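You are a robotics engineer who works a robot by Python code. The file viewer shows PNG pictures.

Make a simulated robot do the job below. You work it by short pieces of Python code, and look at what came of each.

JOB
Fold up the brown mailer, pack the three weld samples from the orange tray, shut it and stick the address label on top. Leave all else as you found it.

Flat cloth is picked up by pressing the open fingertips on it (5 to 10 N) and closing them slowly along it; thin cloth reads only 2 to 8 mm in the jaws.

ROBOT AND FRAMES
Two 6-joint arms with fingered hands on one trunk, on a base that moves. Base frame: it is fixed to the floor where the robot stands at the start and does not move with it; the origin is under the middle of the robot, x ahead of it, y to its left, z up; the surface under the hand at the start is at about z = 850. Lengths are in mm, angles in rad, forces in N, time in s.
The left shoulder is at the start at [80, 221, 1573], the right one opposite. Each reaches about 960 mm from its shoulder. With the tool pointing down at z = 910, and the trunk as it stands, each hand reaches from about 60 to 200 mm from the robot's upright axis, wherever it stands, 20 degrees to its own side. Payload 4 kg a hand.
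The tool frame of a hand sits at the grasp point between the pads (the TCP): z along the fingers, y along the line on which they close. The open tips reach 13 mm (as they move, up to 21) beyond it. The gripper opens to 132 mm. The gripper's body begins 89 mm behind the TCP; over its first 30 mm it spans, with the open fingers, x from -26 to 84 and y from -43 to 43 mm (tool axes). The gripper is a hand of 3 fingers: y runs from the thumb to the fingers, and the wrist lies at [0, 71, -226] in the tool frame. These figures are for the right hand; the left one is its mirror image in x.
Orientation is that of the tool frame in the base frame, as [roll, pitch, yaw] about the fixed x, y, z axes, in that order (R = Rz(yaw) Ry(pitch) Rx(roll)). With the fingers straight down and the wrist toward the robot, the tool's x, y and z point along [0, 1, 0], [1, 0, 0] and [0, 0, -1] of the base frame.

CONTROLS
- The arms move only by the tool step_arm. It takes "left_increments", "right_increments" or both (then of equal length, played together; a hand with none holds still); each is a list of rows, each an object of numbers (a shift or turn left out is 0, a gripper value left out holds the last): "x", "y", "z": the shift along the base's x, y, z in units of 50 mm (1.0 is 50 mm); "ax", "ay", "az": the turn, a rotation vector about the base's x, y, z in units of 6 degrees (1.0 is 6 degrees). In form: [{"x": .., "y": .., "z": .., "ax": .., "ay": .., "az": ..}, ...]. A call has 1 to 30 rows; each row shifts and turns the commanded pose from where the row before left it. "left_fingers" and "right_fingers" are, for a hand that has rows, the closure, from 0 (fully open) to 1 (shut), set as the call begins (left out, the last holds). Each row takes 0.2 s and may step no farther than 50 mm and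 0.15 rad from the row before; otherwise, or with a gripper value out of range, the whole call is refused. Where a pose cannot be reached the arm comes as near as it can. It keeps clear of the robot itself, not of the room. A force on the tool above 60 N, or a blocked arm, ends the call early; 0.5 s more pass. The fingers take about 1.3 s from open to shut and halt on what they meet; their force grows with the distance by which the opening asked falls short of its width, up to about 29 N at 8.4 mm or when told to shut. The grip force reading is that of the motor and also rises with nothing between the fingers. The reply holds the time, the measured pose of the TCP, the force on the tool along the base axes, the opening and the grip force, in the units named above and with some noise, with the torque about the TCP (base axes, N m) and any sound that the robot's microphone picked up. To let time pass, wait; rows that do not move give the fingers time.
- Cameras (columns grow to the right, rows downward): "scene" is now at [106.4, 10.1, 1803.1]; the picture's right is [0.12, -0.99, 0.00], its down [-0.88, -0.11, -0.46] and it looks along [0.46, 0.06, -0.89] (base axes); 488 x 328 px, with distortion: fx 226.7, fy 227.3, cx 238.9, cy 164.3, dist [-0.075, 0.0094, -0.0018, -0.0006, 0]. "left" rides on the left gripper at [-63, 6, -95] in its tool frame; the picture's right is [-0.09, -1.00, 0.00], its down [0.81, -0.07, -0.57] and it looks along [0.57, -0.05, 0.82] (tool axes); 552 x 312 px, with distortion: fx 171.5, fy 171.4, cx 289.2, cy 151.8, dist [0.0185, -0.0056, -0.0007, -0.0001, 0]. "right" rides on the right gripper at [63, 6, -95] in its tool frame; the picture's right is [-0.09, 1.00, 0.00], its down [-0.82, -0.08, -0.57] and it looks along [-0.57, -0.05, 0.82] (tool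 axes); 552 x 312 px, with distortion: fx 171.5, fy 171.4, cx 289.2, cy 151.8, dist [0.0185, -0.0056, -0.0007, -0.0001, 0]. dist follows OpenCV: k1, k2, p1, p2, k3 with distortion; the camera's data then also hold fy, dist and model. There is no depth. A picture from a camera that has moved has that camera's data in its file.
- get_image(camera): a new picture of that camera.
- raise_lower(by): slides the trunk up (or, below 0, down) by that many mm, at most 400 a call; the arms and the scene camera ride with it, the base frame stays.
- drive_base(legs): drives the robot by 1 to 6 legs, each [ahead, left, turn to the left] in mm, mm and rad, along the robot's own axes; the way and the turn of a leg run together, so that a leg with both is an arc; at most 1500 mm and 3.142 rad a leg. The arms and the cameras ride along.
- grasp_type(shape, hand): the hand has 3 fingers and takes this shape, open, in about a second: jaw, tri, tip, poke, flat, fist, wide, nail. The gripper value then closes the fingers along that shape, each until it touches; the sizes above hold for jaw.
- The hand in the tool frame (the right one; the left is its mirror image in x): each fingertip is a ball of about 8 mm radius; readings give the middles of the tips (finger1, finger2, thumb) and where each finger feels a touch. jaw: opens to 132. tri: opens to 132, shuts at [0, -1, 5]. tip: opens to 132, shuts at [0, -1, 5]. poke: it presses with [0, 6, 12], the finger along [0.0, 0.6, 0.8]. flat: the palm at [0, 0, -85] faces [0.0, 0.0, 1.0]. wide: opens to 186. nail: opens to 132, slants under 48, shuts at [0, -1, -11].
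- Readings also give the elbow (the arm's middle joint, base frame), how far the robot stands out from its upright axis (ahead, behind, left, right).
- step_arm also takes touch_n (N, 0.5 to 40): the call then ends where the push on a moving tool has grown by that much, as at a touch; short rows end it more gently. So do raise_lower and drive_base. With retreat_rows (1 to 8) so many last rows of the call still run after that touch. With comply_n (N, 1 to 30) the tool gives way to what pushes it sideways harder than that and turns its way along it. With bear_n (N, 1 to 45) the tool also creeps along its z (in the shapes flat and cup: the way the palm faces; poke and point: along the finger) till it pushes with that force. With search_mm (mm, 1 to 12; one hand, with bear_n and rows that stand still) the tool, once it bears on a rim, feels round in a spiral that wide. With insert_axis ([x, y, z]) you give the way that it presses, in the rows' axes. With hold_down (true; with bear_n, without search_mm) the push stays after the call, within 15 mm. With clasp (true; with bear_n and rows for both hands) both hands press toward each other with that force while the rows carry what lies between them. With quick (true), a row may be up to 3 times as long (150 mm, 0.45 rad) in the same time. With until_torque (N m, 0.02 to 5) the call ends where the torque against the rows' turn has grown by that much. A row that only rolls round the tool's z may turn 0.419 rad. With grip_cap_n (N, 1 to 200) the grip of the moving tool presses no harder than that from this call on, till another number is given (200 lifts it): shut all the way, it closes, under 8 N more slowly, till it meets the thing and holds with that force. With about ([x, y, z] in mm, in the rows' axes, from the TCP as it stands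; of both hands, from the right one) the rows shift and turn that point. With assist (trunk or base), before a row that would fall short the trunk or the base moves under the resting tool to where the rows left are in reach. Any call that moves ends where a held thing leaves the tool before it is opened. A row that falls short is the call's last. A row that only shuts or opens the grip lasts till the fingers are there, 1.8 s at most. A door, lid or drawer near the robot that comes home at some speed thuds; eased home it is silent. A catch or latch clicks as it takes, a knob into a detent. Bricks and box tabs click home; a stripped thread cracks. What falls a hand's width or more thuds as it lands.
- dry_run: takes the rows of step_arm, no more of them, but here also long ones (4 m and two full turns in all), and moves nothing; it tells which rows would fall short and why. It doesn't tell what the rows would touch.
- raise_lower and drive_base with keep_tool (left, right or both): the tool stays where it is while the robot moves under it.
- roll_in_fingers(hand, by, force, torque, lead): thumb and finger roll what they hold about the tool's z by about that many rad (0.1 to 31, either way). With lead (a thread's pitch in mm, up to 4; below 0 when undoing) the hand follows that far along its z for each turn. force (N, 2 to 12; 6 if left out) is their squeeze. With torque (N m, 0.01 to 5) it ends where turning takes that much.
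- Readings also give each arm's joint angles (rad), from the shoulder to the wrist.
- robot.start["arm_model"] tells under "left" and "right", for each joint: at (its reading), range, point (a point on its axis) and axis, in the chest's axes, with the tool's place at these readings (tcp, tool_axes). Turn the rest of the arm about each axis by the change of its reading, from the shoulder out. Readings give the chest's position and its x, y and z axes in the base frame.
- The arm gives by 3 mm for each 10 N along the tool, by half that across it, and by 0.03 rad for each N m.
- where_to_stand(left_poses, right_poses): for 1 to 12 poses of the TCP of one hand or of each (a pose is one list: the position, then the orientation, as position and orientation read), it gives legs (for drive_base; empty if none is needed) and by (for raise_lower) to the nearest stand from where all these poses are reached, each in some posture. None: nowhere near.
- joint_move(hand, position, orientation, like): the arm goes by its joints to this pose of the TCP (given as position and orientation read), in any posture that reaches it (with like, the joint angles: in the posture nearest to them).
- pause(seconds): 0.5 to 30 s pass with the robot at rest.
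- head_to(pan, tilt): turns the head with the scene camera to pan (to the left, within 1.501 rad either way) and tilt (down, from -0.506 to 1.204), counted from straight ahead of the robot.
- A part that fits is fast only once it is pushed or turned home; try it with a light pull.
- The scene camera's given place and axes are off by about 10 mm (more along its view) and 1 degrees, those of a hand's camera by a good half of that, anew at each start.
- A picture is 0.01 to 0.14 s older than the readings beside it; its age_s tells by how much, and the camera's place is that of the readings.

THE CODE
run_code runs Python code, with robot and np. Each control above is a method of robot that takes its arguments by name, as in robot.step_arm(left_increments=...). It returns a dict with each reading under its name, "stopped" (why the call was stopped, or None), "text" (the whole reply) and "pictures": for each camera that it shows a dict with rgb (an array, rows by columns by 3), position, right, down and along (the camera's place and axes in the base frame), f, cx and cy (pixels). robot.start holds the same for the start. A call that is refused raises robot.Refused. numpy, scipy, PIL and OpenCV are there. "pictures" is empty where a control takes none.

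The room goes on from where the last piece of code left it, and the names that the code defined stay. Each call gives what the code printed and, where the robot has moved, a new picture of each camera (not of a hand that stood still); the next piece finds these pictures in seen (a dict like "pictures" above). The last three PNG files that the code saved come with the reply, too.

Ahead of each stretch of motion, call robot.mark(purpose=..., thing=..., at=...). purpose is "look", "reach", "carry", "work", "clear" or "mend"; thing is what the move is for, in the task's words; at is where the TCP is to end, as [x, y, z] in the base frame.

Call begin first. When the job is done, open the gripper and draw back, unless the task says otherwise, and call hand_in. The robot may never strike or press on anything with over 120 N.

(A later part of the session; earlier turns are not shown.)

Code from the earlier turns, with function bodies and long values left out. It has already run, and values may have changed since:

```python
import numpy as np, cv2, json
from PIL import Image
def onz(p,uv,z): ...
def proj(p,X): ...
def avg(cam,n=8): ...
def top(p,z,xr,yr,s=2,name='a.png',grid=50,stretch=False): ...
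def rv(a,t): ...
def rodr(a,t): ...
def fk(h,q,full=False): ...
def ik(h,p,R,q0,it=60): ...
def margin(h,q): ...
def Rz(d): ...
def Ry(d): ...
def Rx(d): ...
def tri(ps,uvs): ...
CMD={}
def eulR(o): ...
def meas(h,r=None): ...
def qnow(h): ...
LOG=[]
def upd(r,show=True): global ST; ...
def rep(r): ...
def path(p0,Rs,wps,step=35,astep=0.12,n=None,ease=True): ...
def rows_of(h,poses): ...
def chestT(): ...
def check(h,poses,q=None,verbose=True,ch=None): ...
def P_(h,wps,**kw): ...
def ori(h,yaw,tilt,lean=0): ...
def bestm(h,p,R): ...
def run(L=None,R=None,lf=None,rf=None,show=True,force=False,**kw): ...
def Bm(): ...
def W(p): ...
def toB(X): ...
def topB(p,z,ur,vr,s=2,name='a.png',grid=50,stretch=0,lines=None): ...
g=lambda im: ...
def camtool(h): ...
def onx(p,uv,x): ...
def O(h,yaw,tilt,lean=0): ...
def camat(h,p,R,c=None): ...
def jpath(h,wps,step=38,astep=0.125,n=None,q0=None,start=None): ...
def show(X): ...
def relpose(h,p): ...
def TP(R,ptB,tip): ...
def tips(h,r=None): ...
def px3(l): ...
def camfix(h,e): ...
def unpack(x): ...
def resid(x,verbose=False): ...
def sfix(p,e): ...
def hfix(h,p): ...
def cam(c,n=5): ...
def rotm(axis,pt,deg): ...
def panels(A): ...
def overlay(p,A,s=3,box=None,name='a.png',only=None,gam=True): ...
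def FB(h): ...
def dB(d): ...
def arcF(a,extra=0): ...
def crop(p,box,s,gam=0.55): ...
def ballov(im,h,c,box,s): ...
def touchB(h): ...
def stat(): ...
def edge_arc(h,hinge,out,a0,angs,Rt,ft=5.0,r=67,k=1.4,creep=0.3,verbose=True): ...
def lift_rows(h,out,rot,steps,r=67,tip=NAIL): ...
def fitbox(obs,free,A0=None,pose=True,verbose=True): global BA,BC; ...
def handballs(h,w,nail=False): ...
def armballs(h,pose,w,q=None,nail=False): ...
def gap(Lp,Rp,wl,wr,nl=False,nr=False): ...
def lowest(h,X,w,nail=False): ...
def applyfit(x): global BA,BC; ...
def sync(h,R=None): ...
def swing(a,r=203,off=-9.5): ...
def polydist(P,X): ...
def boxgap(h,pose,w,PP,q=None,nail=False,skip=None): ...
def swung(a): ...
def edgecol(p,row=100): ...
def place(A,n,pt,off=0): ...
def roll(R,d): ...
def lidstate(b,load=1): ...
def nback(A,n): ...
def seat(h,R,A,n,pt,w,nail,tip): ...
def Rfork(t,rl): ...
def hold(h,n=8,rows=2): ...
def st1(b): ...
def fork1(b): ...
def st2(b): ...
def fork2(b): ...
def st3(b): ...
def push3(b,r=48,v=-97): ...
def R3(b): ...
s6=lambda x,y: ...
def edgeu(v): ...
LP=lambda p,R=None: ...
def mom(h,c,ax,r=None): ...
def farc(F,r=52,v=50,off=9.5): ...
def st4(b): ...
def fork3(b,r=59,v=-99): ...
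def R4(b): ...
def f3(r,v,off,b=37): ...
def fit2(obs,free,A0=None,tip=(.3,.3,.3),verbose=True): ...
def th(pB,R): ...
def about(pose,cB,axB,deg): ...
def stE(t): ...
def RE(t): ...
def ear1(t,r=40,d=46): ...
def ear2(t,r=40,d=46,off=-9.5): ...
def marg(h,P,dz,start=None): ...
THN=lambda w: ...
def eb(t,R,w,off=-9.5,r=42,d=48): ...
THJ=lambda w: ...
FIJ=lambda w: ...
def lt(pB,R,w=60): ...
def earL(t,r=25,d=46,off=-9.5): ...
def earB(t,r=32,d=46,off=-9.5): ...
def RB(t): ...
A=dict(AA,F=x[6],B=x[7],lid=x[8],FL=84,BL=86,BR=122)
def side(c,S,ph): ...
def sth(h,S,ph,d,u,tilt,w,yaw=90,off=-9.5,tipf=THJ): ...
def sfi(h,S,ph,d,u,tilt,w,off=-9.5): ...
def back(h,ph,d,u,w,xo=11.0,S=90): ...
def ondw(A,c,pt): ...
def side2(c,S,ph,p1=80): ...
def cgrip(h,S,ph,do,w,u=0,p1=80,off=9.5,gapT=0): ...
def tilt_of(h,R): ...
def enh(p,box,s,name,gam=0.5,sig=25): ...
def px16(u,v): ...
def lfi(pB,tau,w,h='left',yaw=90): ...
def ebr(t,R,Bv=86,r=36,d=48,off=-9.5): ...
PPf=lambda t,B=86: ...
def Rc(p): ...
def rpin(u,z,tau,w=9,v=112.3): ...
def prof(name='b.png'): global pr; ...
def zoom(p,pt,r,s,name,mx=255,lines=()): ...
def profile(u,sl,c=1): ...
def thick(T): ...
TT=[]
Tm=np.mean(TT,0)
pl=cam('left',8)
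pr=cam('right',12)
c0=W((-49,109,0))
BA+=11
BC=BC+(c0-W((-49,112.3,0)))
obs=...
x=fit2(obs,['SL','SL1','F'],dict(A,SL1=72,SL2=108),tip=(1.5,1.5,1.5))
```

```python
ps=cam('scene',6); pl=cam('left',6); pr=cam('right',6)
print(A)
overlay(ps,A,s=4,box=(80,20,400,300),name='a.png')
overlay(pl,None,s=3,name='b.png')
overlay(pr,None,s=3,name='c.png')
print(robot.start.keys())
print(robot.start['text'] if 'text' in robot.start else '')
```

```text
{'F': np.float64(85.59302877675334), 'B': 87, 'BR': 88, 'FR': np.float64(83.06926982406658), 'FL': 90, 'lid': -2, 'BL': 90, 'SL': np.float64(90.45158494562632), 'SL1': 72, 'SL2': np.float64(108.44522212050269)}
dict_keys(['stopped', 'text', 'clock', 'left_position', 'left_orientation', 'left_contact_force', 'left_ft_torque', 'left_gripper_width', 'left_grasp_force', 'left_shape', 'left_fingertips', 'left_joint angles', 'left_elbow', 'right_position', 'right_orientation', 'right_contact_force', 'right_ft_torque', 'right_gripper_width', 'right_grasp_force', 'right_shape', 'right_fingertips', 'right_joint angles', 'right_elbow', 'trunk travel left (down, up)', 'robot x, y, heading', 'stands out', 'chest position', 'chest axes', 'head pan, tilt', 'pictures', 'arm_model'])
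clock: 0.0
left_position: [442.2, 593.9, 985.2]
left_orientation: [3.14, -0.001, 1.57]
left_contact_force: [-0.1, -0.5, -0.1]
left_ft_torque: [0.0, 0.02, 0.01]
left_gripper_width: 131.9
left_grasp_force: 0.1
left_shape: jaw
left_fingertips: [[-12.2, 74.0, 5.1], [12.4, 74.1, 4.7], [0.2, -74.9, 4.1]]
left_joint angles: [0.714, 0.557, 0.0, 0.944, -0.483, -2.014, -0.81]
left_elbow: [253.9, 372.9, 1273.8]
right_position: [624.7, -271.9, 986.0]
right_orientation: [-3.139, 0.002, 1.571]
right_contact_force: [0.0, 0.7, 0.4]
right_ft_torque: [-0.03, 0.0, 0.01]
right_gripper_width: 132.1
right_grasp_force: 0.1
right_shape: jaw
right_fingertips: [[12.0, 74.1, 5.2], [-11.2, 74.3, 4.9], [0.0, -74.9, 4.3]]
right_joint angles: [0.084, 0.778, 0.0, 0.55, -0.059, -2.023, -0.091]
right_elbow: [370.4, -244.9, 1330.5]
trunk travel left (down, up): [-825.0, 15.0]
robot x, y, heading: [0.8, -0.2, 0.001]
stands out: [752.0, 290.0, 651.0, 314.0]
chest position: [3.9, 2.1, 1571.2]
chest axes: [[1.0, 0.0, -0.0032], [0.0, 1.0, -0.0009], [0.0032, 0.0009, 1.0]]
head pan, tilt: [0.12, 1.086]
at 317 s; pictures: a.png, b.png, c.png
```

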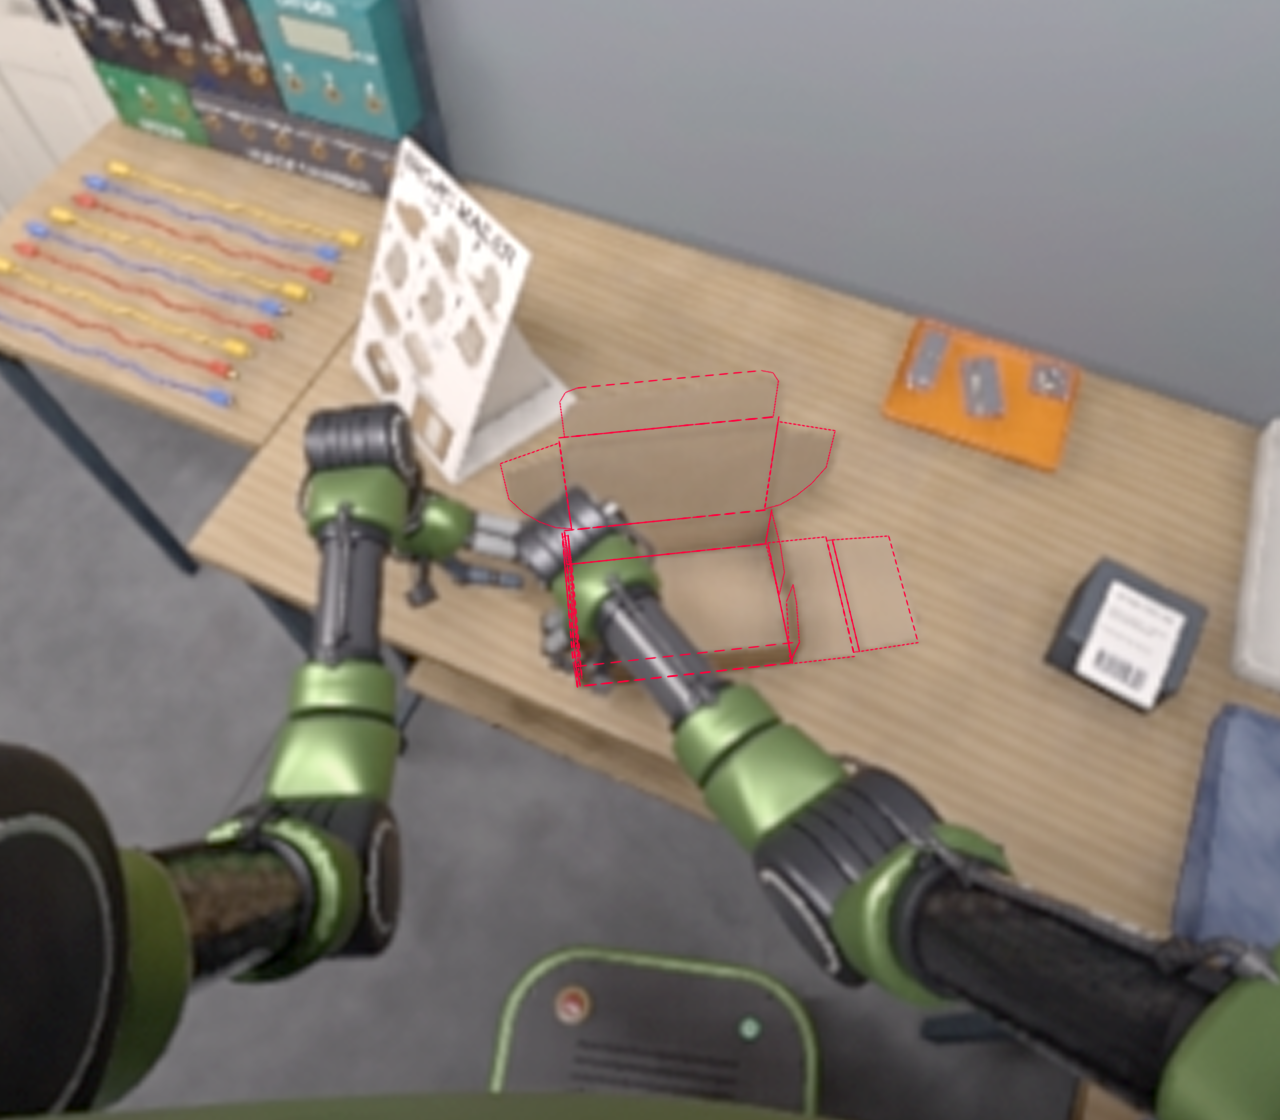

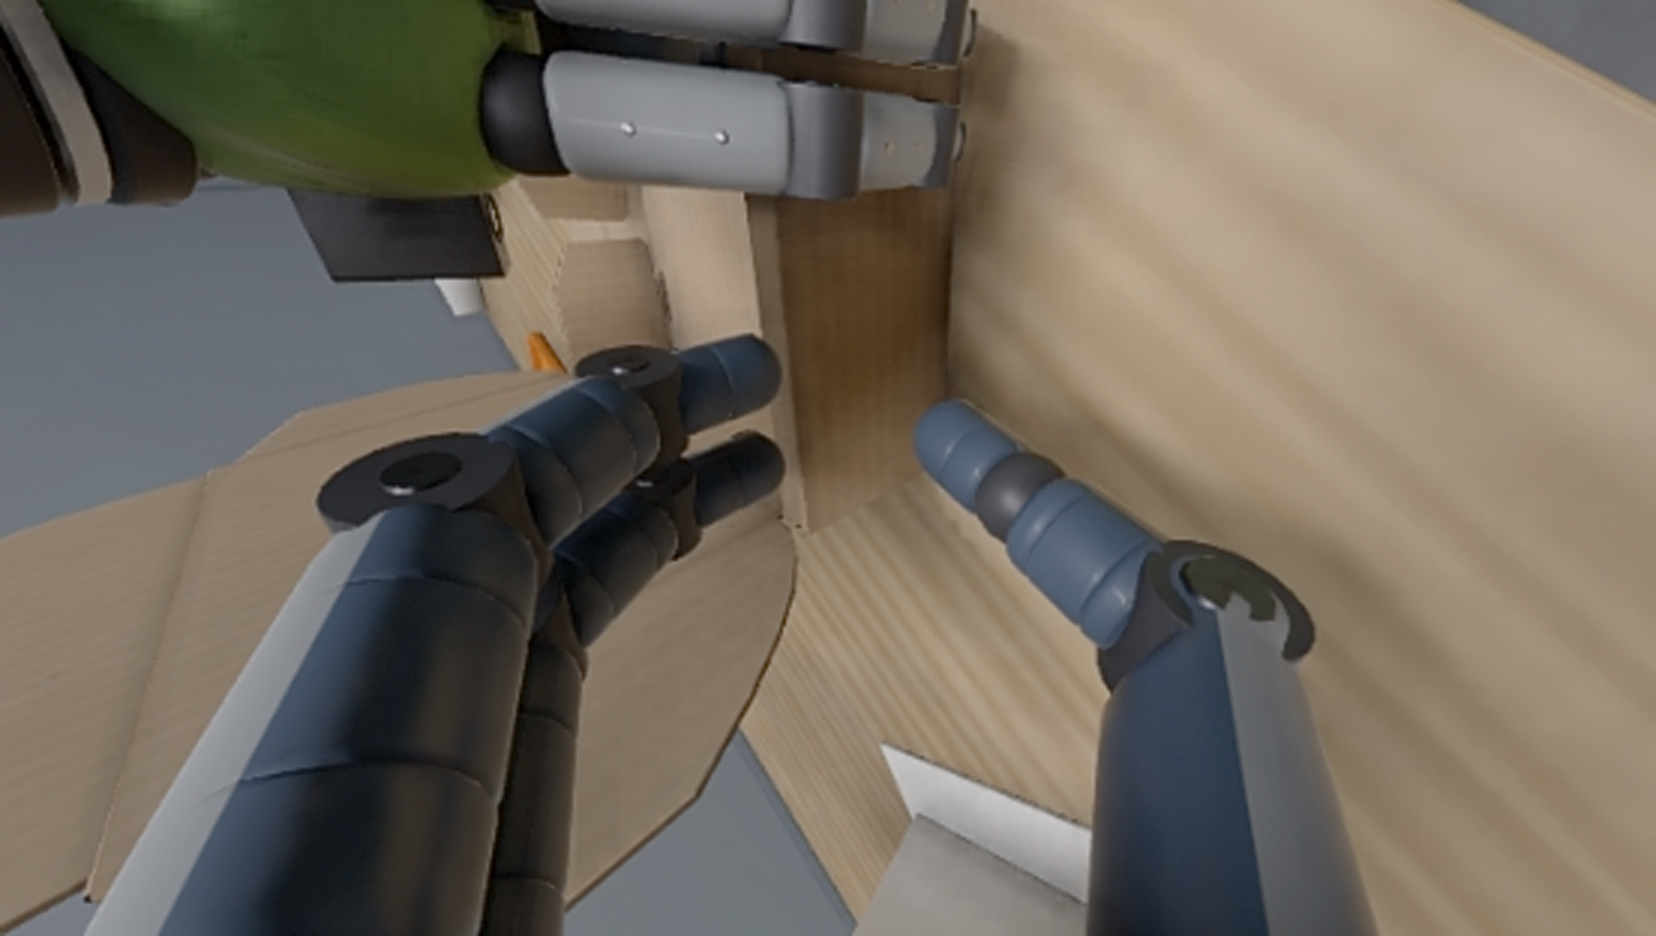

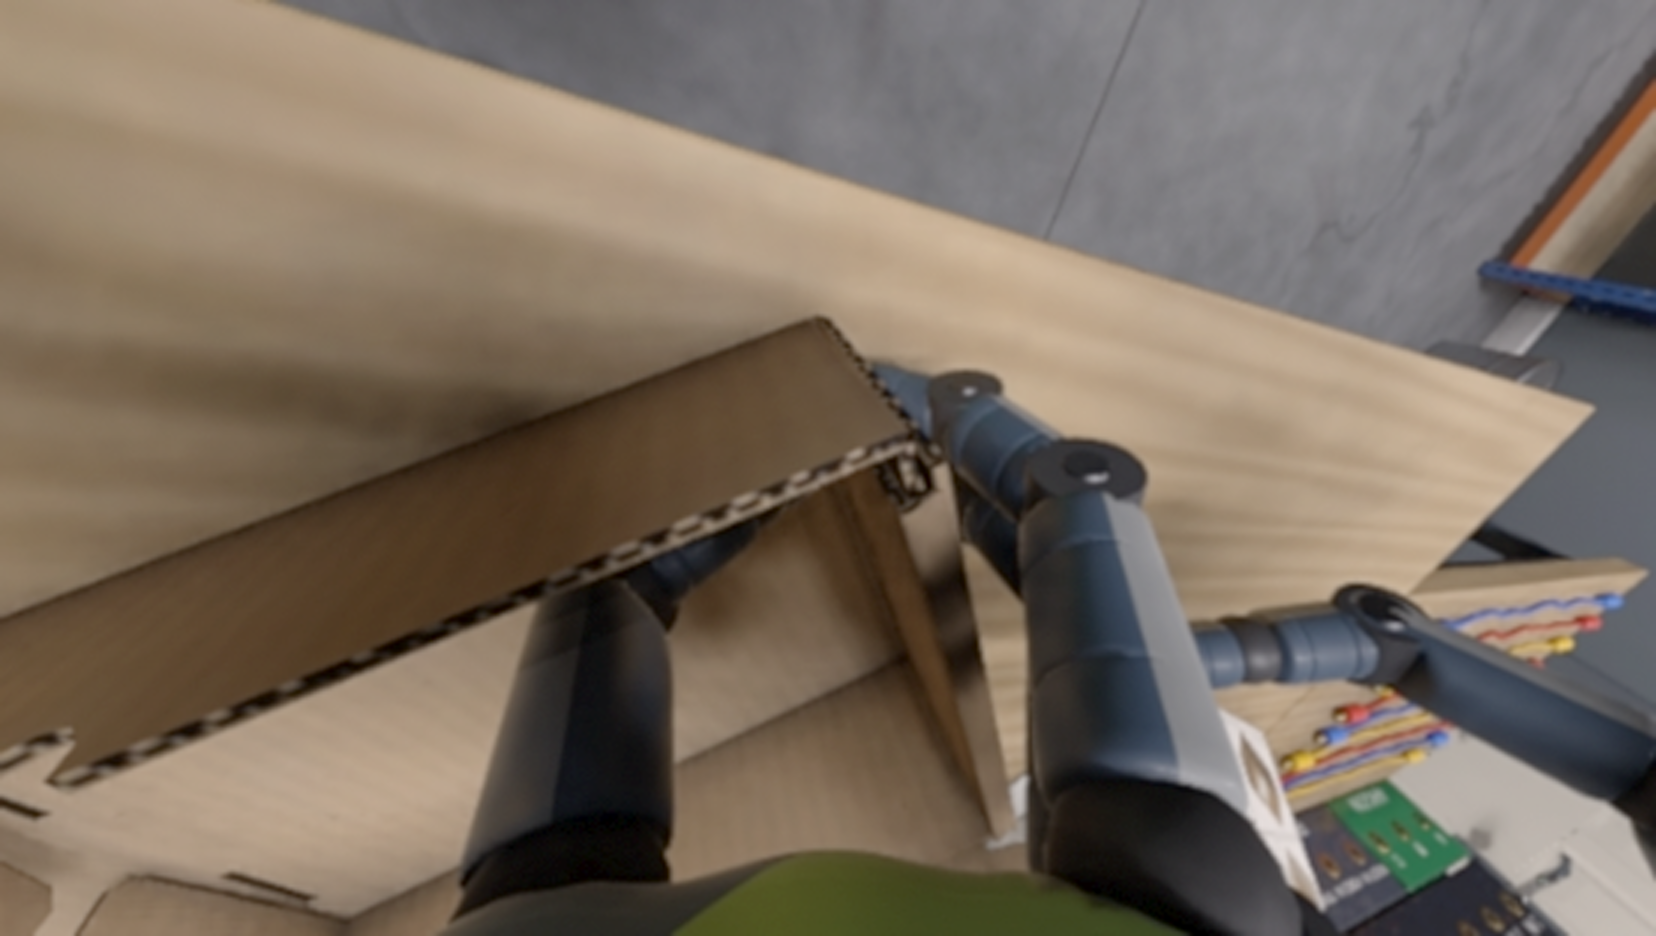

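```python
from collections import Counter
c=Counter(k for r in LOG for k in r)
print(c)
for i,r in enumerate(LOG):
    t=r.get('text','')
    for w in ('click','sound','heard','microph','thud','snap'):
        if w in t.lower(): print(i,r.get('clock'),[l for l in t.split('\n') if w in l.lower()])
print(len(LOG)); print(LOG[-1]['text'])
prof('b.png')
for r in LOG[-25:]:
    print(r.get('clock'),r.get('stopped'),r.get('left_contact_force'),r.get('right_contact_force'),r.get('right_grasp_force'))
```

```text
Counter({'stopped': 172, 'text': 172, 'clock': 172, 'left_position': 172, 'left_orientation': 172, 'left_contact_force': 172, 'left_ft_torque': 172, 'left_gripper_width': 172, 'left_grasp_force': 172, 'left_shape': 172, 'left_fingertips': 172, 'left_joint angles': 172, 'left_elbow': 172, 'right_position': 172, 'right_orientation': 172, 'right_contact_force': 172, 'right_ft_torque': 172, 'right_gripper_width': 172, 'right_grasp_force': 172, 'right_shape': 172, 'right_fingertips': 172, 'right_joint angles': 172, 'right_elbow': 172, 'trunk travel left (down, up)': 172, 'robot x, y, heading': 172, 'stands out': 172, 'chest position': 172, 'chest axes': 172, 'head pan, tilt': 172, 'right_touch': 123, 'left_touch': 100, "right joints allow a turn about the tool's z of": 85, "left joints allow a turn about the tool's z of": 78, 'left_mean force': 60, 'right_mean force': 60, 'right_still pressing with': 58, 'left_still pressing with': 53, 'stopped in row 6 (left hand)': 2, 'stopped in row 8 (right hand)': 2, 'stopped in row 5 (right hand)': 2, 'stopped in row 7 (right hand)': 2, 'stopped in row 5 (left hand)': 2, 'left hand out of reach, approached as far as the arm can': 1, 'stopped in row 9 (right hand)': 1, 'stopped in row 2 (left hand)': 1, 'stopped in row 8 (left hand)':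 1})
172
clock: 316.8
left_position: [402.5, 335.9, 936.2]
left_orientation: [2.348, 0.002, 0.57]
left_contact_force: [0.2, -1.1, -0.6]
left_mean force: [0.15, -0.19, -0.19]
left_ft_torque: [0.02, -0.01, -0.01]
left_gripper_width: 28.1
left_grasp_force: 0.0
left_shape: jaw
left_fingertips: [[-11.9, 22.0, 4.6], [11.5, 21.6, 5.4], [-0.3, -23.0, 4.5]]
left_joint angles: [0.18, 0.145, 0.0, 1.518, 0.096, -1.67, -1.653]
left_elbow: [70.2, 215.0, 1151.1]
right_position: [378.1, 259.0, 871.0]
right_orientation: [2.796, -0.001, -2.568]
right_contact_force: [-0.2, -1.0, -0.3]
right_mean force: [-0.03, 0.05, 0.16]
right_ft_torque: [-0.05, 0.01, 0.03]
right_gripper_width: 12.0
right_grasp_force: 28.5
right_shape: jaw
right_fingertips: [[12.5, 6.3, 3.8], [-11.5, 10.6, 4.6], [-0.1, -12.8, 0.9]]
right_touch: [[10.6, 0.3, 2.1], [-12.2, 5.6, 2.5], [0.9, -7.1, 2.8]]
right_joint angles: [-0.728, 0.384, 0.0, 1.075, -0.283, -1.667, -0.93]
right_elbow: [264.8, -69.3, 1185.0]
trunk travel left (down, up): [-771.0, 69.0]
robot x, y, heading: [27.9, -70.5, 0.478]
stands out: [557.0, 290.0, 348.0, 320.0]
chest position: [31.3, -68.9, 1517.8]
chest axes: [[0.8864, 0.4629, -0.0023], [-0.4629, 0.8864, -0.001], [0.0016, 0.002, 1.0]]
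head pan, tilt: [0.12, 1.086]
286.0 None [-2.4, 1.1, 7.7] [-0.3, -0.4, -0.2] 25.9
287.1 None [-2.4, 0.9, 9.0] [0.1, -0.6, 0.1] 0.1
290.1 None [-1.2, -0.1, 7.8] [-0.1, 0.7, 0.4] 0.0
292.7 None [-2.2, 1.5, 10.4] [1.1, -1.2, -1.1] 29.1
294.2 None [-7.0, 4.2, 25.6] [3.9, 0.2, -4.0] 28.9
296.4 None [-4.8, 1.0, 26.3] [0.6, 0.0, 0.3] 3.7
297.1 None [-4.5, 0.7, 27.2] [-0.8, -0.3, -0.2] 10.8
299.0 None [-10.7, 5.3, 33.0] [3.5, -0.1, -0.3] 10.3
300.8 None [0.0, 0.3, -0.5] [1.1, 0.4, 0.9] 6.0
301.6 None [0.1, 0.6, 0.0] [0.1, 0.5, 2.0] 6.4
303.5 None [2.4, -3.9, 6.9] [-0.9, 2.4, 1.7] 5.9
304.9 None [0.4, 0.1, -0.7] [0.1, 1.2, 2.0] 6.1
306.1 None [-2.3, 1.7, 5.0] [2.1, 0.2, 0.5] 6.1
307.7 None [-12.6, 7.3, 33.0] [4.5, 1.7, 0.5] 5.9
309.6 None [-0.1, -0.1, 0.2] [0.2, 1.3, -0.2] 0.1
310.8 None [0.2, -0.2, -0.6] [-0.5, -1.1, 3.9] 0.0
312.7 None [0.1, 0.2, -0.4] [-0.8, 0.3, 0.0] 28.4
313.2 None [-0.8, 0.3, -0.9] [-0.1, 0.6, -1.0] 29.6
313.7 None [-0.9, 0.2, 0.1] [-0.2, -0.2, 0.1] 28.9
314.2 None [0.1, 0.0, 0.0] [-0.4, -0.5, -1.0] 29.0
314.7 None [-0.1, 0.2, 0.6] [-0.2, 1.0, -1.1] 28.7
315.2 None [0.0, -1.0, -0.8] [0.4, -0.3, 0.4] 29.6
315.8 None [0.2, 0.9, -0.1] [0.3, -0.2, 0.5] 28.0
316.3 None [0.0, -0.2, 0.9] [0.5, -0.2, -1.0] 28.9
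316.8 None [0.2, -1.1, -0.6] [-0.2, -1.0, -0.3] 28.5
at 317 s; pictures: b.png
```

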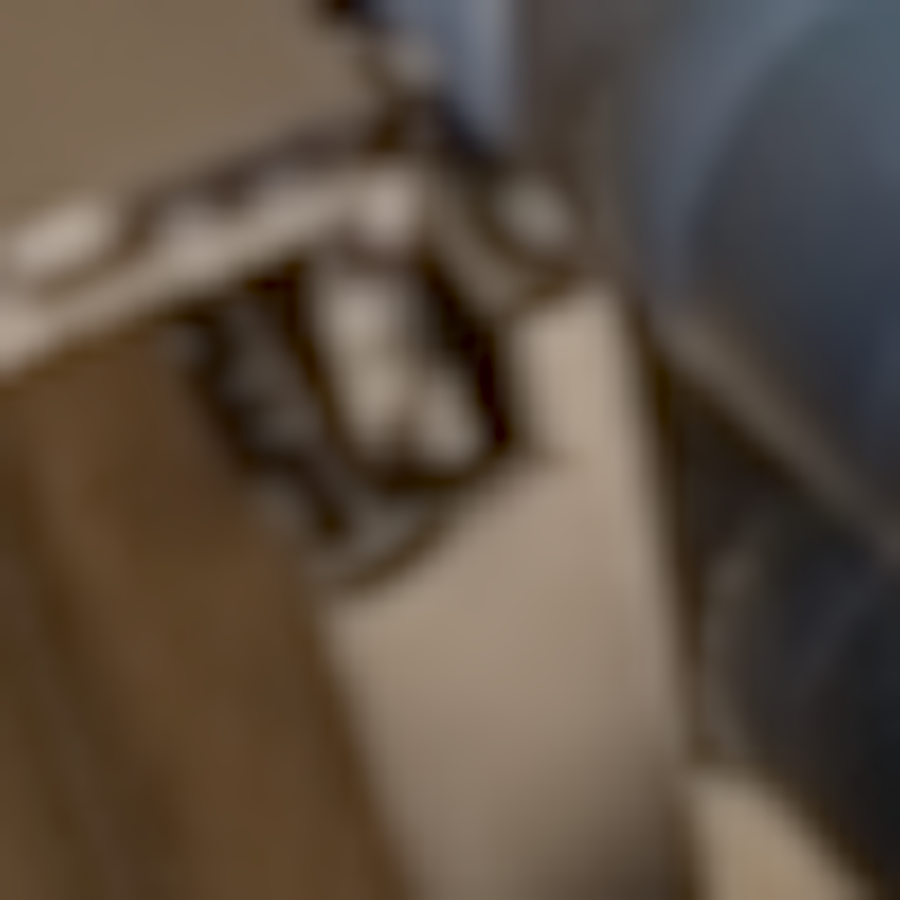

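```python
for r in LOG[-42:]:
    pL,RL=meas('left',r); pR,RR=meas('right',r)
    tl=toB(pL+np.array(r['left_fingertips'])@RL.T)
    tc=r.get('left_touch'); tc=None if not tc else [None if x is None else toB(pL+RL@np.array(x)).round(1).tolist() for x in tc]
    tr=r.get('right_touch'); tr=None if not tr else [None if x is None else toB(pR+RR@np.array(x)).round(1).tolist() for x in tr]
    F=np.array(r.get('left_mean force',r['left_contact_force']))@Bm()
    print(r['clock'],'F',F.round(1),'tips',tl[:2].round(1).tolist(),'touch',tc,'| g',r['right_grasp_force'],tr)
```

```text
254.6 F [ 1.3  3.6 -0.1] tips [[-34.4, 63.0, 76.7], [-11.0, 58.6, 77.1]] touch [[-33.3, 59.4, 67.9], [-12.2, 53.5, 68.2], [-7.4, 118.4, 50.1]] | g 25.7 [[-40.8, -76.4, 34.4], [-26.0, -94.2, 32.9], [-33.0, -90.6, 28.6]]
256.1 F [-4.6  2.1 25.3] tips [[-35.8, 62.8, 61.4], [-12.0, 56.7, 60.4]] touch [[-36.9, 61.4, 52.3], [-13.4, 55.3, 52.4], [-9.3, 112.2, 50.7]] | g 26.1 [[-42.2, -77.8, 32.8], [-26.6, -94.9, 31.9], [-33.7, -91.1, 25.8]]
258.4 F [0.3 0.4 0. ] tips [[-37.8, 73.5, 90.6], [-14.4, 66.6, 90.9]] touch None | g 25.8 [[-41.8, -76.4, 32.3], [-26.2, -93.9, 31.2], [-33.5, -91.7, 25.5]]
260.4 F [-0.6  0.2  0.5] tips [[-39.1, 62.6, 47.9], [-15.6, 56.9, 48.4]] touch [[-38.0, 67.1, 41.5], None, [-12.8, 113.9, 42.9]] | g 25.7 [[-41.4, -77.1, 32.7], [-26.3, -94.0, 31.0], [-34.1, -89.5, 26.5]]
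262.0 F [-0.8 -2.4  0.3] tips [[-32.2, 86.6, 30.4], [-9.7, 79.7, 30.6]] touch [[-29.8, 91.4, 28.1], [-7.3, 86.3, 27.4], None] | g 25.7 [[-40.9, -75.6, 33.7], [-25.3, -92.8, 31.4], [-34.1, -87.0, 27.2]]
264.8 F [ 0.8  1.4 -0.1] tips [[-27.8, 102.2, 31.6], [-4.4, 96.6, 31.1]] touch [[-25.9, 108.6, 32.2], [-3.2, 101.5, 32.8], [-12.6, 114.1, 32.3]] | g 25.8 [[-40.2, -75.6, 34.0], [-25.4, -93.5, 32.0], [-32.8, -88.2, 27.0]]
266.8 F [-2.6  1.5  3. ] tips [[-29.6, 102.7, 28.3], [-7.3, 96.2, 28.1]] touch [[-29.1, 108.0, 28.4], [-5.6, 102.9, 29.2], [-14.8, 114.1, 29.5]] | g 26.5 [[-40.2, -76.2, 33.3], [-25.5, -93.0, 32.6], [-33.3, -88.2, 27.2]]
268.0 F [-3.5  2.8  8.1] tips [[-26.8, 100.7, 24.6], [-4.2, 94.1, 25.2]] touch [[-25.5, 106.3, 25.2], [-2.1, 100.3, 25.9], [-11.8, 112.5, 25.5]] | g 26.5 [[-40.1, -75.8, 32.7], [-25.0, -93.3, 31.7], [-33.4, -88.0, 27.2]]
268.9 F [ 0.3 -0.4  0.5] tips [[-27.6, 95.5, 25.8], [-5.2, 88.5, 26.0]] touch None | g 25.9 [[-40.7, -75.8, 33.0], [-25.1, -93.1, 32.3], [-33.0, -88.1, 26.6]]
270.6 F [-0.7  0.9  0.3] tips [[-24.8, 110.7, 86.7], [-1.9, 104.4, 85.3]] touch None | g 25.8 [[-39.8, -75.3, 33.6], [-25.3, -93.0, 32.1], [-33.8, -88.0, 27.0]]
272.6 F [-2.4  0.2  9.3] tips [[-24.8, 108.8, 78.5], [-1.8, 103.9, 80.3]] touch [[-24.5, 108.6, 73.1], [-2.5, 104.2, 72.7], None] | g 26.3 [[-40.1, -75.2, 32.8], [-24.8, -92.8, 31.4], [-33.1, -89.2, 26.4]]
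274.7 F [-0.7  0.7  5.4] tips [[-23.0, 109.9, 79.3], [-0.7, 103.9, 80.2]] touch [[-23.1, 109.3, 73.3], [-0.9, 103.7, 73.1], None] | g 0.1 [None, None, [1.0, -79.0, 25.8]]
276.4 F [0.8 1.3 6.1] tips [[-23.0, 109.9, 79.3], [-0.2, 102.9, 78.8]] touch [[-23.0, 109.3, 73.1], [-0.2, 103.2, 73.5], None] | g 0.0 None
277.3 F [ 0.6 -0.1  8.2] tips [[-24.1, 109.2, 78.8], [-0.3, 103.6, 79.4]] touch [[-23.7, 110.0, 73.4], [0.4, 102.9, 73.0], None] | g 0.1 None
279.4 F [-2.4  8.6 10.8] tips [[-22.9, 115.0, 81.1], [0.1, 110.6, 79.8]] touch [[-23.0, 109.9, 75.5], [-0.3, 107.5, 74.0], None] | g 0.0 [[-20.5, 105.8, 78.5], [1.5, 100.7, 78.5], [-16.6, 63.7, 4.2]]
280.9 F [0.4 0.7 6.9] tips [[-24.6, 105.0, 80.9], [-1.5, 99.8, 80.4]] touch [[-24.5, 103.7, 75.0], [-3.5, 98.3, 74.0], None] | g 0.0 None
283.2 F [-0.9  0.3 11.1] tips [[-22.6, 110.0, 81.5], [0.3, 104.7, 81.0]] touch [[-22.2, 107.6, 73.6], [0.9, 101.3, 74.0], None] | g 26.0 [None, [-2.6, 98.0, 46.2], None]
286.0 F [-1.1  2.4  7.7] tips [[-4.9, 100.6, 79.2], [18.9, 94.6, 80.1]] touch [[-5.7, 98.2, 73.7], [17.3, 92.8, 72.1], None] | g 25.9 None
287.1 F [-1.2  2.3  9. ] tips [[-3.6, 101.0, 79.4], [18.6, 95.7, 80.0]] touch [[-4.7, 98.3, 73.3], [17.6, 93.7, 72.9], None] | g 0.1 None
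290.1 F [-1.   0.7  7.8] tips [[-3.6, 100.9, 79.5], [18.6, 95.6, 80.1]] touch [[-4.1, 98.8, 73.6], [18.8, 93.6, 73.3], None] | g 0.0 None
292.7 F [-1.5  1.   8.5] tips [[-1.9, 101.0, 78.7], [20.3, 95.7, 79.3]] touch [[-3.4, 99.2, 72.0], [20.4, 92.5, 72.0], None] | g 29.1 [[-63.1, 121.9, 34.0], [-42.1, 115.3, 34.5], [-54.3, 109.3, 27.7]]
294.2 F [-2.5  7.8 25.6] tips [[-3.6, 100.2, 77.8], [20.3, 94.8, 77.3]] touch [[-4.4, 98.2, 72.2], [19.1, 90.6, 72.0], None] | g 28.9 [[-63.1, 120.4, 34.4], [-41.1, 115.9, 33.9], [-53.4, 109.8, 28.2]]
296.4 F [-2.2  5.7 26.4] tips [[-2.0, 100.5, 78.5], [20.8, 94.8, 78.7]] touch [[-1.5, 98.0, 72.2], [20.0, 91.9, 72.3], None] | g 3.7 [[-61.2, 119.7, 35.6], [-39.8, 114.4, 35.2], [-52.3, 107.4, 26.1]]
297.1 F [-2.9  3.5 27.2] tips [[-4.1, 101.4, 78.1], [19.4, 95.1, 78.4]] touch [[-3.9, 97.5, 72.0], [19.0, 91.3, 71.5], None] | g 10.8 [[-61.4, 118.5, 35.3], [-38.7, 113.7, 35.6], [-51.9, 108.6, 25.7]]
299.0 F [-4.5 11.1 33. ] tips [[-1.3, 101.2, 78.5], [21.5, 94.4, 79.2]] touch [[-2.2, 98.1, 73.1], [19.9, 91.2, 72.2], None] | g 10.3 [[-60.0, 120.9, 37.1], [-38.6, 114.7, 37.7], [-50.7, 109.2, 27.8]]
300.8 F [ 0.2  0.2 -0.5] tips [[0.3, 99.5, 83.8], [24.3, 93.1, 83.7]] touch None | g 6.0 [[-60.0, 119.7, 37.3], [-37.5, 114.5, 36.7], [-52.1, 108.7, 26.8]]
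301.6 F [0.5 0.4 0. ] tips [[-3.2, 96.1, 79.7], [20.6, 90.3, 79.8]] touch [None, [20.6, 91.7, 72.7], None] | g 6.4 [[-59.3, 120.0, 37.6], [-37.4, 115.7, 36.5], [-51.5, 108.8, 27.8]]
303.5 F [-0.3 -2.1  3.6] tips [[-5.5, 93.3, 47.8], [19.0, 89.1, 47.2]] touch [[-2.2, 102.4, 70.4], [20.2, 98.5, 70.6], None] | g 5.9 [[-62.4, 120.5, 36.7], [-38.8, 116.1, 35.7], [-54.5, 110.4, 27.2]]
304.9 F [ 0.4 -0.2 -0.7] tips [[-0.5, 102.7, 89.0], [22.1, 97.1, 88.8]] touch None | g 6.1 [[-61.3, 120.1, 36.6], [-39.4, 116.5, 36.7], [-55.0, 109.8, 26.6]]
306.1 F [-0.6  2.8  5. ] tips [[1.9, 104.3, 80.2], [24.5, 101.7, 78.5]] touch [[1.1, 103.2, 73.2], [25.1, 100.5, 73.0], None] | g 6.1 [[-61.3, 120.7, 35.6], [-39.0, 116.9, 36.3], [-54.3, 109.7, 27.2]]
307.7 F [-4.6 13.8 33. ] tips [[1.8, 107.2, 78.0], [26.7, 104.5, 77.7]] touch [[1.5, 105.9, 72.3], [24.7, 102.5, 71.6], None] | g 5.9 [[-62.7, 120.1, 36.2], [-39.3, 117.2, 36.9], [-55.0, 109.5, 27.7]]
309.6 F [-0.1 -0.   0.2] tips [[7.2, 139.1, 97.0], [30.7, 134.2, 96.7]] touch None | g 0.1 None
310.8 F [ 0.  -0.3 -0.6] tips [[7.4, 136.4, 98.3], [30.5, 132.5, 97.4]] touch None | g 0.0 [None, None, [-51.8, 96.3, 3.3]]
312.7 F [-0.  -0.1 -0.1] tips [[5.8, 136.4, 98.9], [28.9, 132.6, 98.0]] touch None | g 28.4 [[-59.5, 115.8, 19.6], [-36.3, 116.1, 21.5], [-50.7, 105.6, 16.0]]
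313.2 F [0.  0.3 0.2] tips [[5.8, 136.5, 98.8], [28.8, 132.6, 97.9]] touch None | g 29.6 [[-59.7, 116.1, 20.0], [-36.6, 116.4, 21.4], [-50.6, 106.2, 16.0]]
313.7 F [0.2 0.3 0.2] tips [[5.8, 136.5, 98.8], [28.8, 132.6, 97.9]] touch None | g 28.9 [[-59.3, 115.7, 19.4], [-36.1, 116.0, 21.5], [-50.9, 106.3, 16.4]]
314.2 F [ 0.1  0.2 -0.4] tips [[5.8, 136.5, 98.8], [28.8, 132.6, 97.9]] touch None | g 29.0 [[-60.0, 114.5, 19.9], [-35.9, 116.1, 21.0], [-50.3, 106.3, 15.8]]
314.7 F [ 0.  -0.  -0.4] tips [[5.8, 136.5, 98.8], [28.8, 132.6, 97.9]] touch None | g 28.7 [[-59.9, 115.3, 19.9], [-35.1, 116.2, 21.5], [-51.1, 106.3, 15.9]]
315.2 F [ 0.1  0.4 -0.2] tips [[5.8, 136.5, 98.8], [28.8, 132.6, 97.9]] touch None | g 29.6 [[-59.4, 114.8, 20.1], [-35.4, 115.9, 21.3], [-50.4, 106.8, 15.9]]
315.8 F [0.4 0.2 0.1] tips [[5.8, 136.5, 98.8], [28.8, 132.6, 97.9]] touch None | g 28.0 [[-59.1, 115.1, 20.4], [-35.9, 115.8, 21.5], [-50.1, 105.9, 16.1]]
316.3 F [-0.3 -0.1 -0.1] tips [[5.8, 136.5, 98.8], [28.8, 132.6, 97.9]] touch None | g 28.9 [[-59.3, 114.9, 19.4], [-35.4, 116.2, 21.5], [-50.9, 105.6, 15.8]]
316.8 F [-0.  -0.2 -0.2] tips [[5.8, 136.5, 98.8], [28.8, 132.6, 97.9]] touch None | g 28.5 [[-59.2, 114.2, 19.2], [-35.9, 115.9, 20.6], [-50.6, 106.1, 16.1]]
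at 317 s; pictures: none, as the robot has not moved
```

```python
p_rest=pr
tau=42
Lp=P_('left',[lfi((20,112,92),tau,28),lfi((20,108.6,83),tau,28)],step=20)
print(gap(Lp,None,28,9), len(Lp))
Lq=path(*Lp[-1],[lfi((20,108.0,67),tau,28)],n=5)
print(gap(Lq,None,28,9))
robot.mark(purpose='reach',thing="top of the mailer's left wall",at=Lp[-1][0].round().tolist())
r=run(L=Lp,R=[CMD['right']],rf=1.0,grip_cap_n=8)
stat()
prof('a.png'); p0=pr
```

```text
[19, 18] 2
[18, 18, 17, 17, 17]
t=317.8 stop=None
 l p=[419.0, 316.0, 922.1] F=[-0.5, -0.2, 0.0] T=[0.0, -0.01, -0.02] w=28.1 g=0.1
 r p=[378.2, 259.0, 870.8] F=[0.6, -0.2, 0.1] T=[-0.04, -0.03, 0.05] w=11.1 g=8.8
  right_touch: [[10.8, 0.3, 2.8], [-12.2, 5.1, 2.4], [1.0, -7.6, 4.4]]
  left joints allow a turn about the tool's z of: [1.396, -0.698]
  right joints allow a turn about the tool's z of: [4.189, -1.92]
   left off [ 0.3 -1.   0.2] rot [0.4 0.4 0.2]
   right off [-1.1 -1.6 -1. ] rot [-0.2 -0.1  0.4]
left tips [[7.7, 107.7, 83.3], [31.1, 107.6, 82.4], [19.2, 141.6, 53.6]] F_B [-0.5  0.2  0. ] touch None
right tips [[-59.9, 122.2, 19.6], [-35.6, 122.1, 20.8], [-50.3, 100.3, 13.0]] F_B [ 0.3 -0.5  0.1] touch [[-59.2, 114.4, 18.4], [-35.9, 115.3, 20.4], [-50.6, 106.1, 14.2]]
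at 319 s; pictures: scene, left, a.png
```

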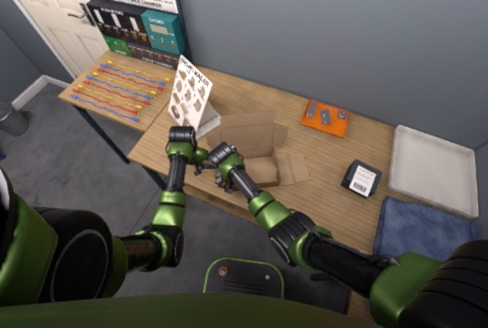

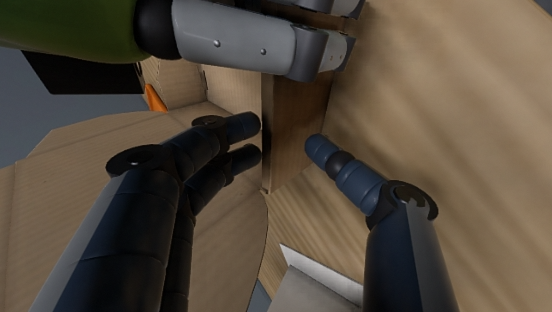

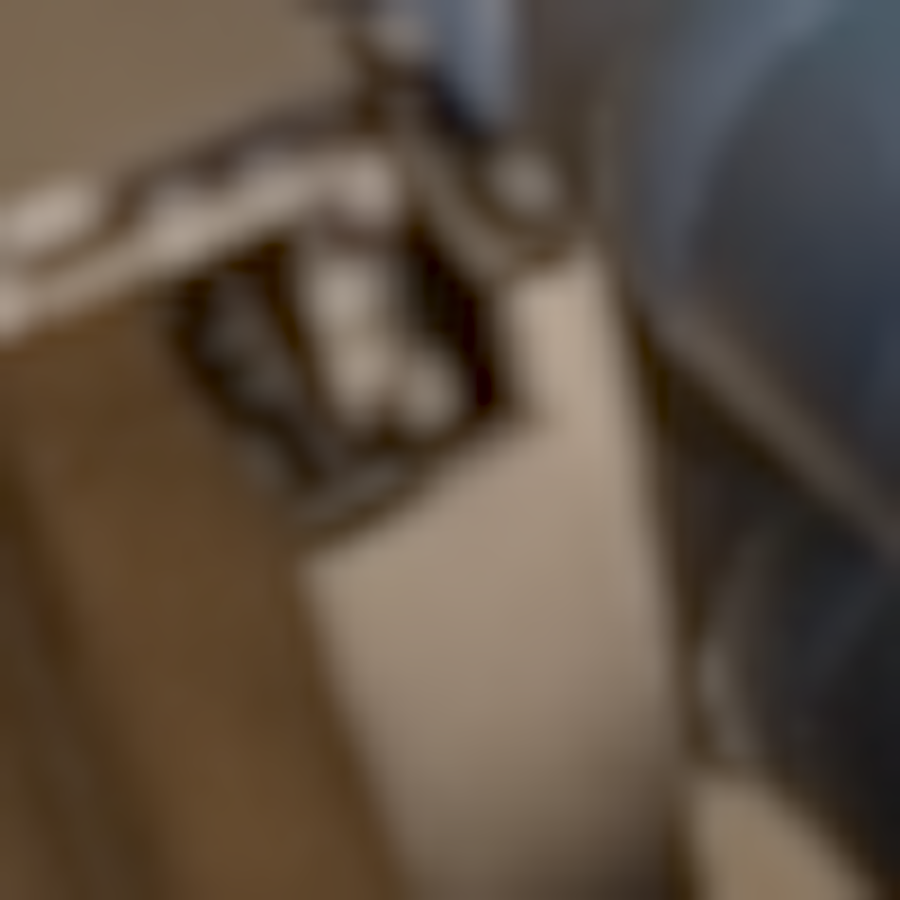

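```python
pl=cam('left',6)
im=overlay(pl,A,s=8,box=(215,20,365,220),name=None,only=['SL','SL1','SL2'])
Image.fromarray(im).save('a.png')
print(toB(pl['position']))
# spine edges from the picture: columns at a few rows
gr=pl['rgbf'].mean(2)
for row in (85,100,140,178):
    print(row,gr[row,255:282].round().astype(int).tolist())
for row in (85,100,178):
    print(row,[toB(onz(pl,(c,row),849.9+72)).round(1).tolist() for c in (261,265,269,273)])
```

```text
[-41.  185.6 139.3]
85 [89, 89, 90, 87, 87, 91, 50, 42, 44, 44, 45, 46, 47, 49, 50, 50, 50, 48, 32, 22, 20, 21, 20, 21, 20, 21, 22]
100 [100, 102, 102, 100, 100, 103, 70, 42, 43, 44, 45, 46, 48, 48, 47, 47, 47, 45, 37, 28, 28, 27, 27, 27, 28, 28, 29]
140 [80, 80, 80, 81, 81, 84, 66, 8, 1, 3, 4, 4, 4, 5, 4, 4, 18, 23, 22, 23, 24, 25, 28, 29, 30, 30, 31]
178 [66, 65, 63, 61, 61, 60, 60, 55, 57, 58, 60, 62, 63, 59, 62, 76, 64, 59, 61, 61, 64, 67, 68, 67, 65, 66, 68]
85 [[[-14.3, 107.0, 72.0]], [[-15.1, 110.4, 72.0]], [[-15.9, 113.7, 72.0]], [[-16.6, 116.8, 72.0]]]
100 [[[-5.6, 107.0, 72.0]], [[-6.7, 110.6, 72.0]], [[-7.7, 114.0, 72.0]], [[-8.6, 117.2, 72.0]]]
178 [[[59.0, 107.0, 72.0]], [[55.5, 111.8, 72.0]], [[52.3, 116.4, 72.0]], [[49.3, 120.6, 72.0]]]
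at 319 s; pictures: a.png
```

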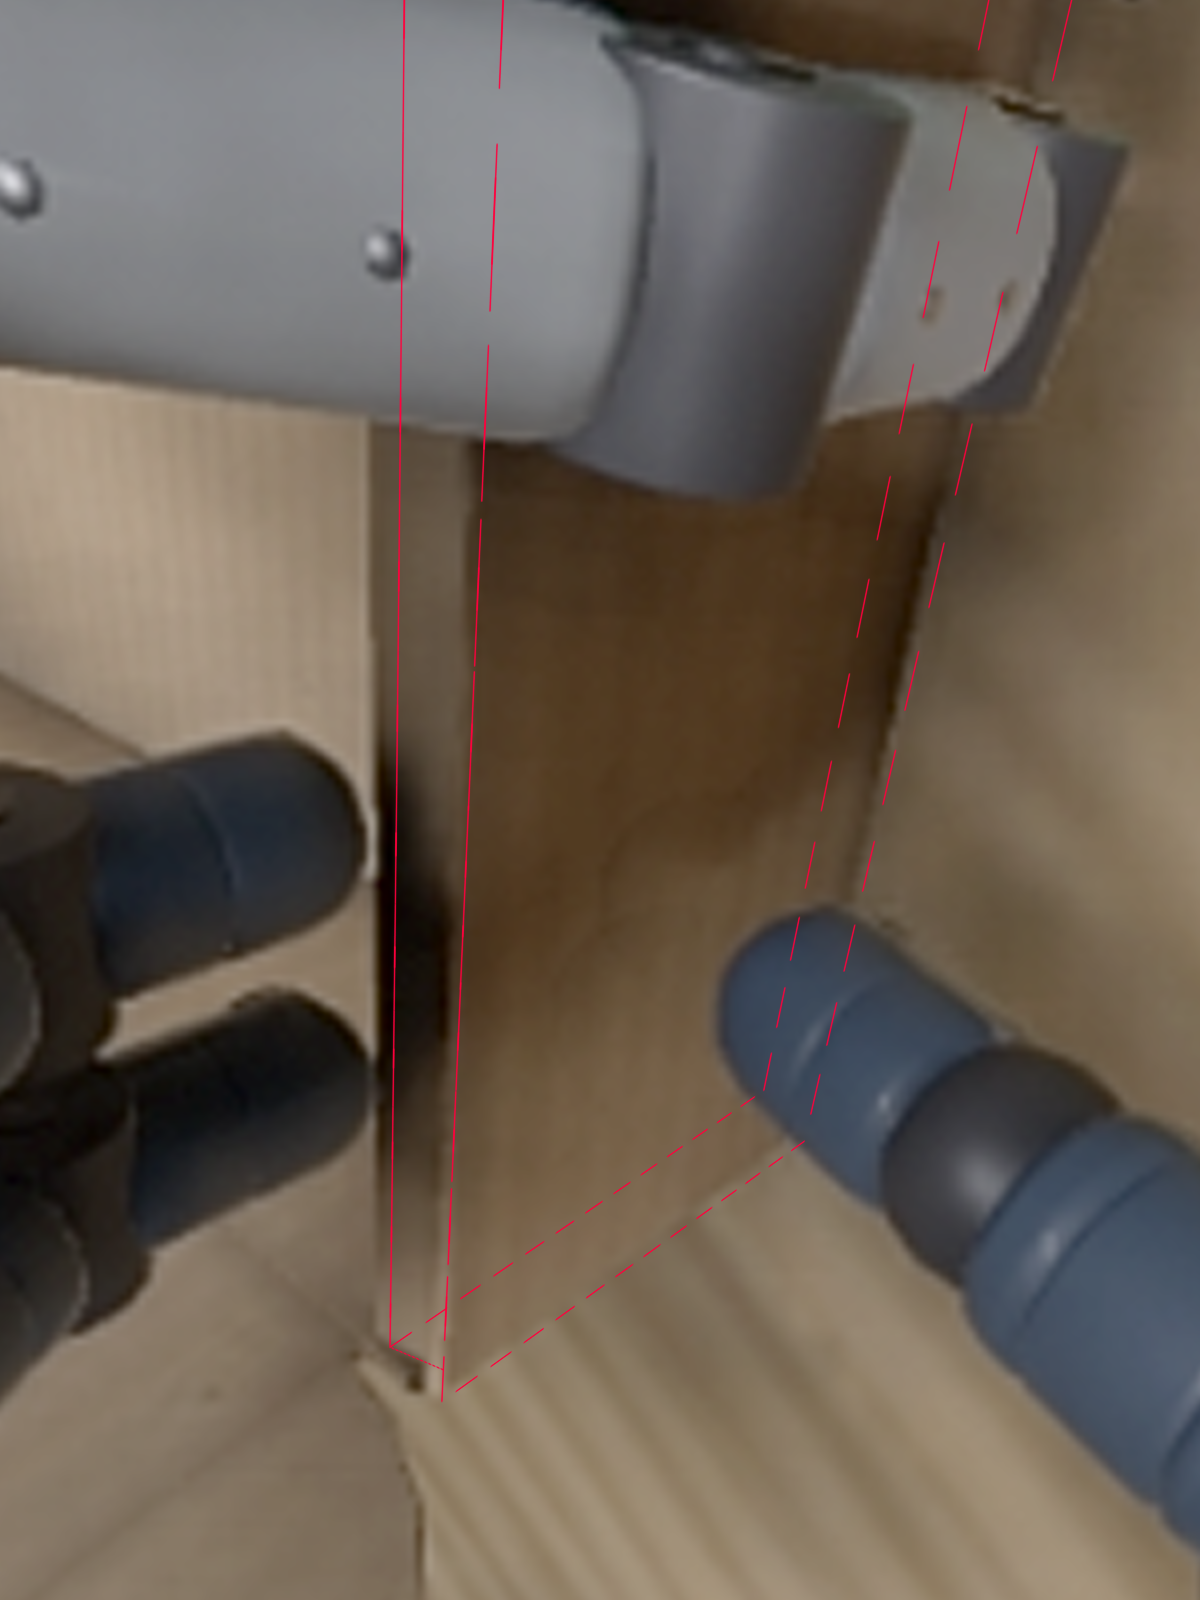

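```python
Lq=P_('left',[lfi((20,109.6,79),tau,28)],n=1); Lq+=path(*Lq[-1],[lfi((20,109.0,66),tau,28)],n=4)
robot.mark(purpose='work',thing="press the left wall's top down so that the tabs drop in",at=Lq[-1][0].round().tolist())
r=run(L=Lq,grip_cap_n=200)
stat()
prof('a.png'); p1=pr
def pair(ps_,name='b.png',pt=(-72,112,70),r=16,s=20):
    ims=[]
    for p in ps_:
        uv=proj(ps_[0],W(pt))[0].round().astype(int)
        im=p['rgbf'][uv[1]-r:uv[1]+r,uv[0]-r:uv[0]+r]; im=cv2.resize(im,None,fx=s,fy=s,interpolation=cv2.INTER_CUBIC).clip(0,255); ims.append((255*(im/255)**0.55).astype(np.uint8))
    Image.fromarray(np.hstack(ims)).save(name)
pair([p0,p1],'a.png')
```

```text
t=320.2 stop=None
 l p=[419.3, 319.3, 913.8] F=[-2.5, -1.2, 20.9] T=[-0.32, -0.28, -0.05] w=32.1 g=0.0
 r p=[378.0, 258.6, 870.9] F=[2.5, 1.5, 0.0] T=[-0.02, -0.07, 0.04] w=10.0 g=7.6
  left_touch: [[-11.8, 22.8, 8.9], [10.9, 22.6, 10.0], None]
  right_touch: [[11.2, 0.4, 3.2], [-13.0, 4.6, 2.8], [0.8, -11.2, 7.7]]
  left joints allow a turn about the tool's z of: [1.396, -0.873]
  heard: click, click
   left off [0.9 2.  8.9] rot [-0.1 -0.5  0.2]
left tips [[9.8, 105.7, 77.7], [34.1, 106.3, 77.6], [21.7, 143.6, 45.1]] F_B [-2.7  0.8 20.9] touch [[10.2, 106.7, 72.7], [32.9, 106.2, 71.8], None]
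right tips [[-60.3, 122.1, 19.7], [-36.0, 121.9, 20.9], [-51.3, 98.1, 13.1]] F_B [ 2.9 -0.5  0. ] touch [[-60.0, 114.5, 18.1], [-35.5, 114.7, 19.9], [-51.1, 103.7, 10.0]]
at 320 s; pictures: scene, left, a.png
```

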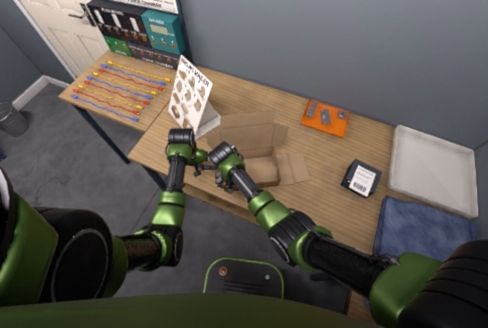

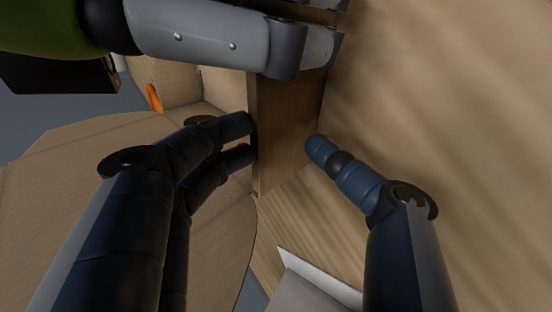

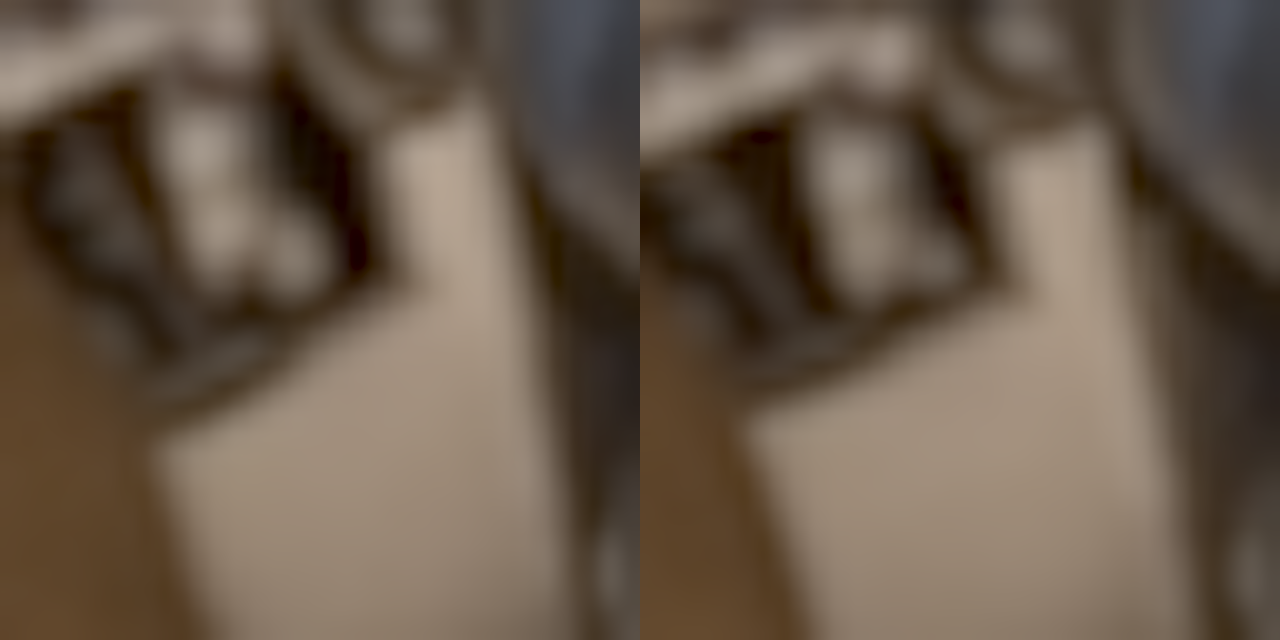

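```python
print(toB(CMD['left'][0]),toB(meas('left')[0]),toB(CMD['right'][0]),toB(meas('right')[0]))
```

```text
[ 20.  128.7  55. ] [ 22.  129.6  63.9] [-46.9 112.   21.9] [-49.2 111.4  21. ]
at 320 s; pictures: none, as the robot has not moved
```

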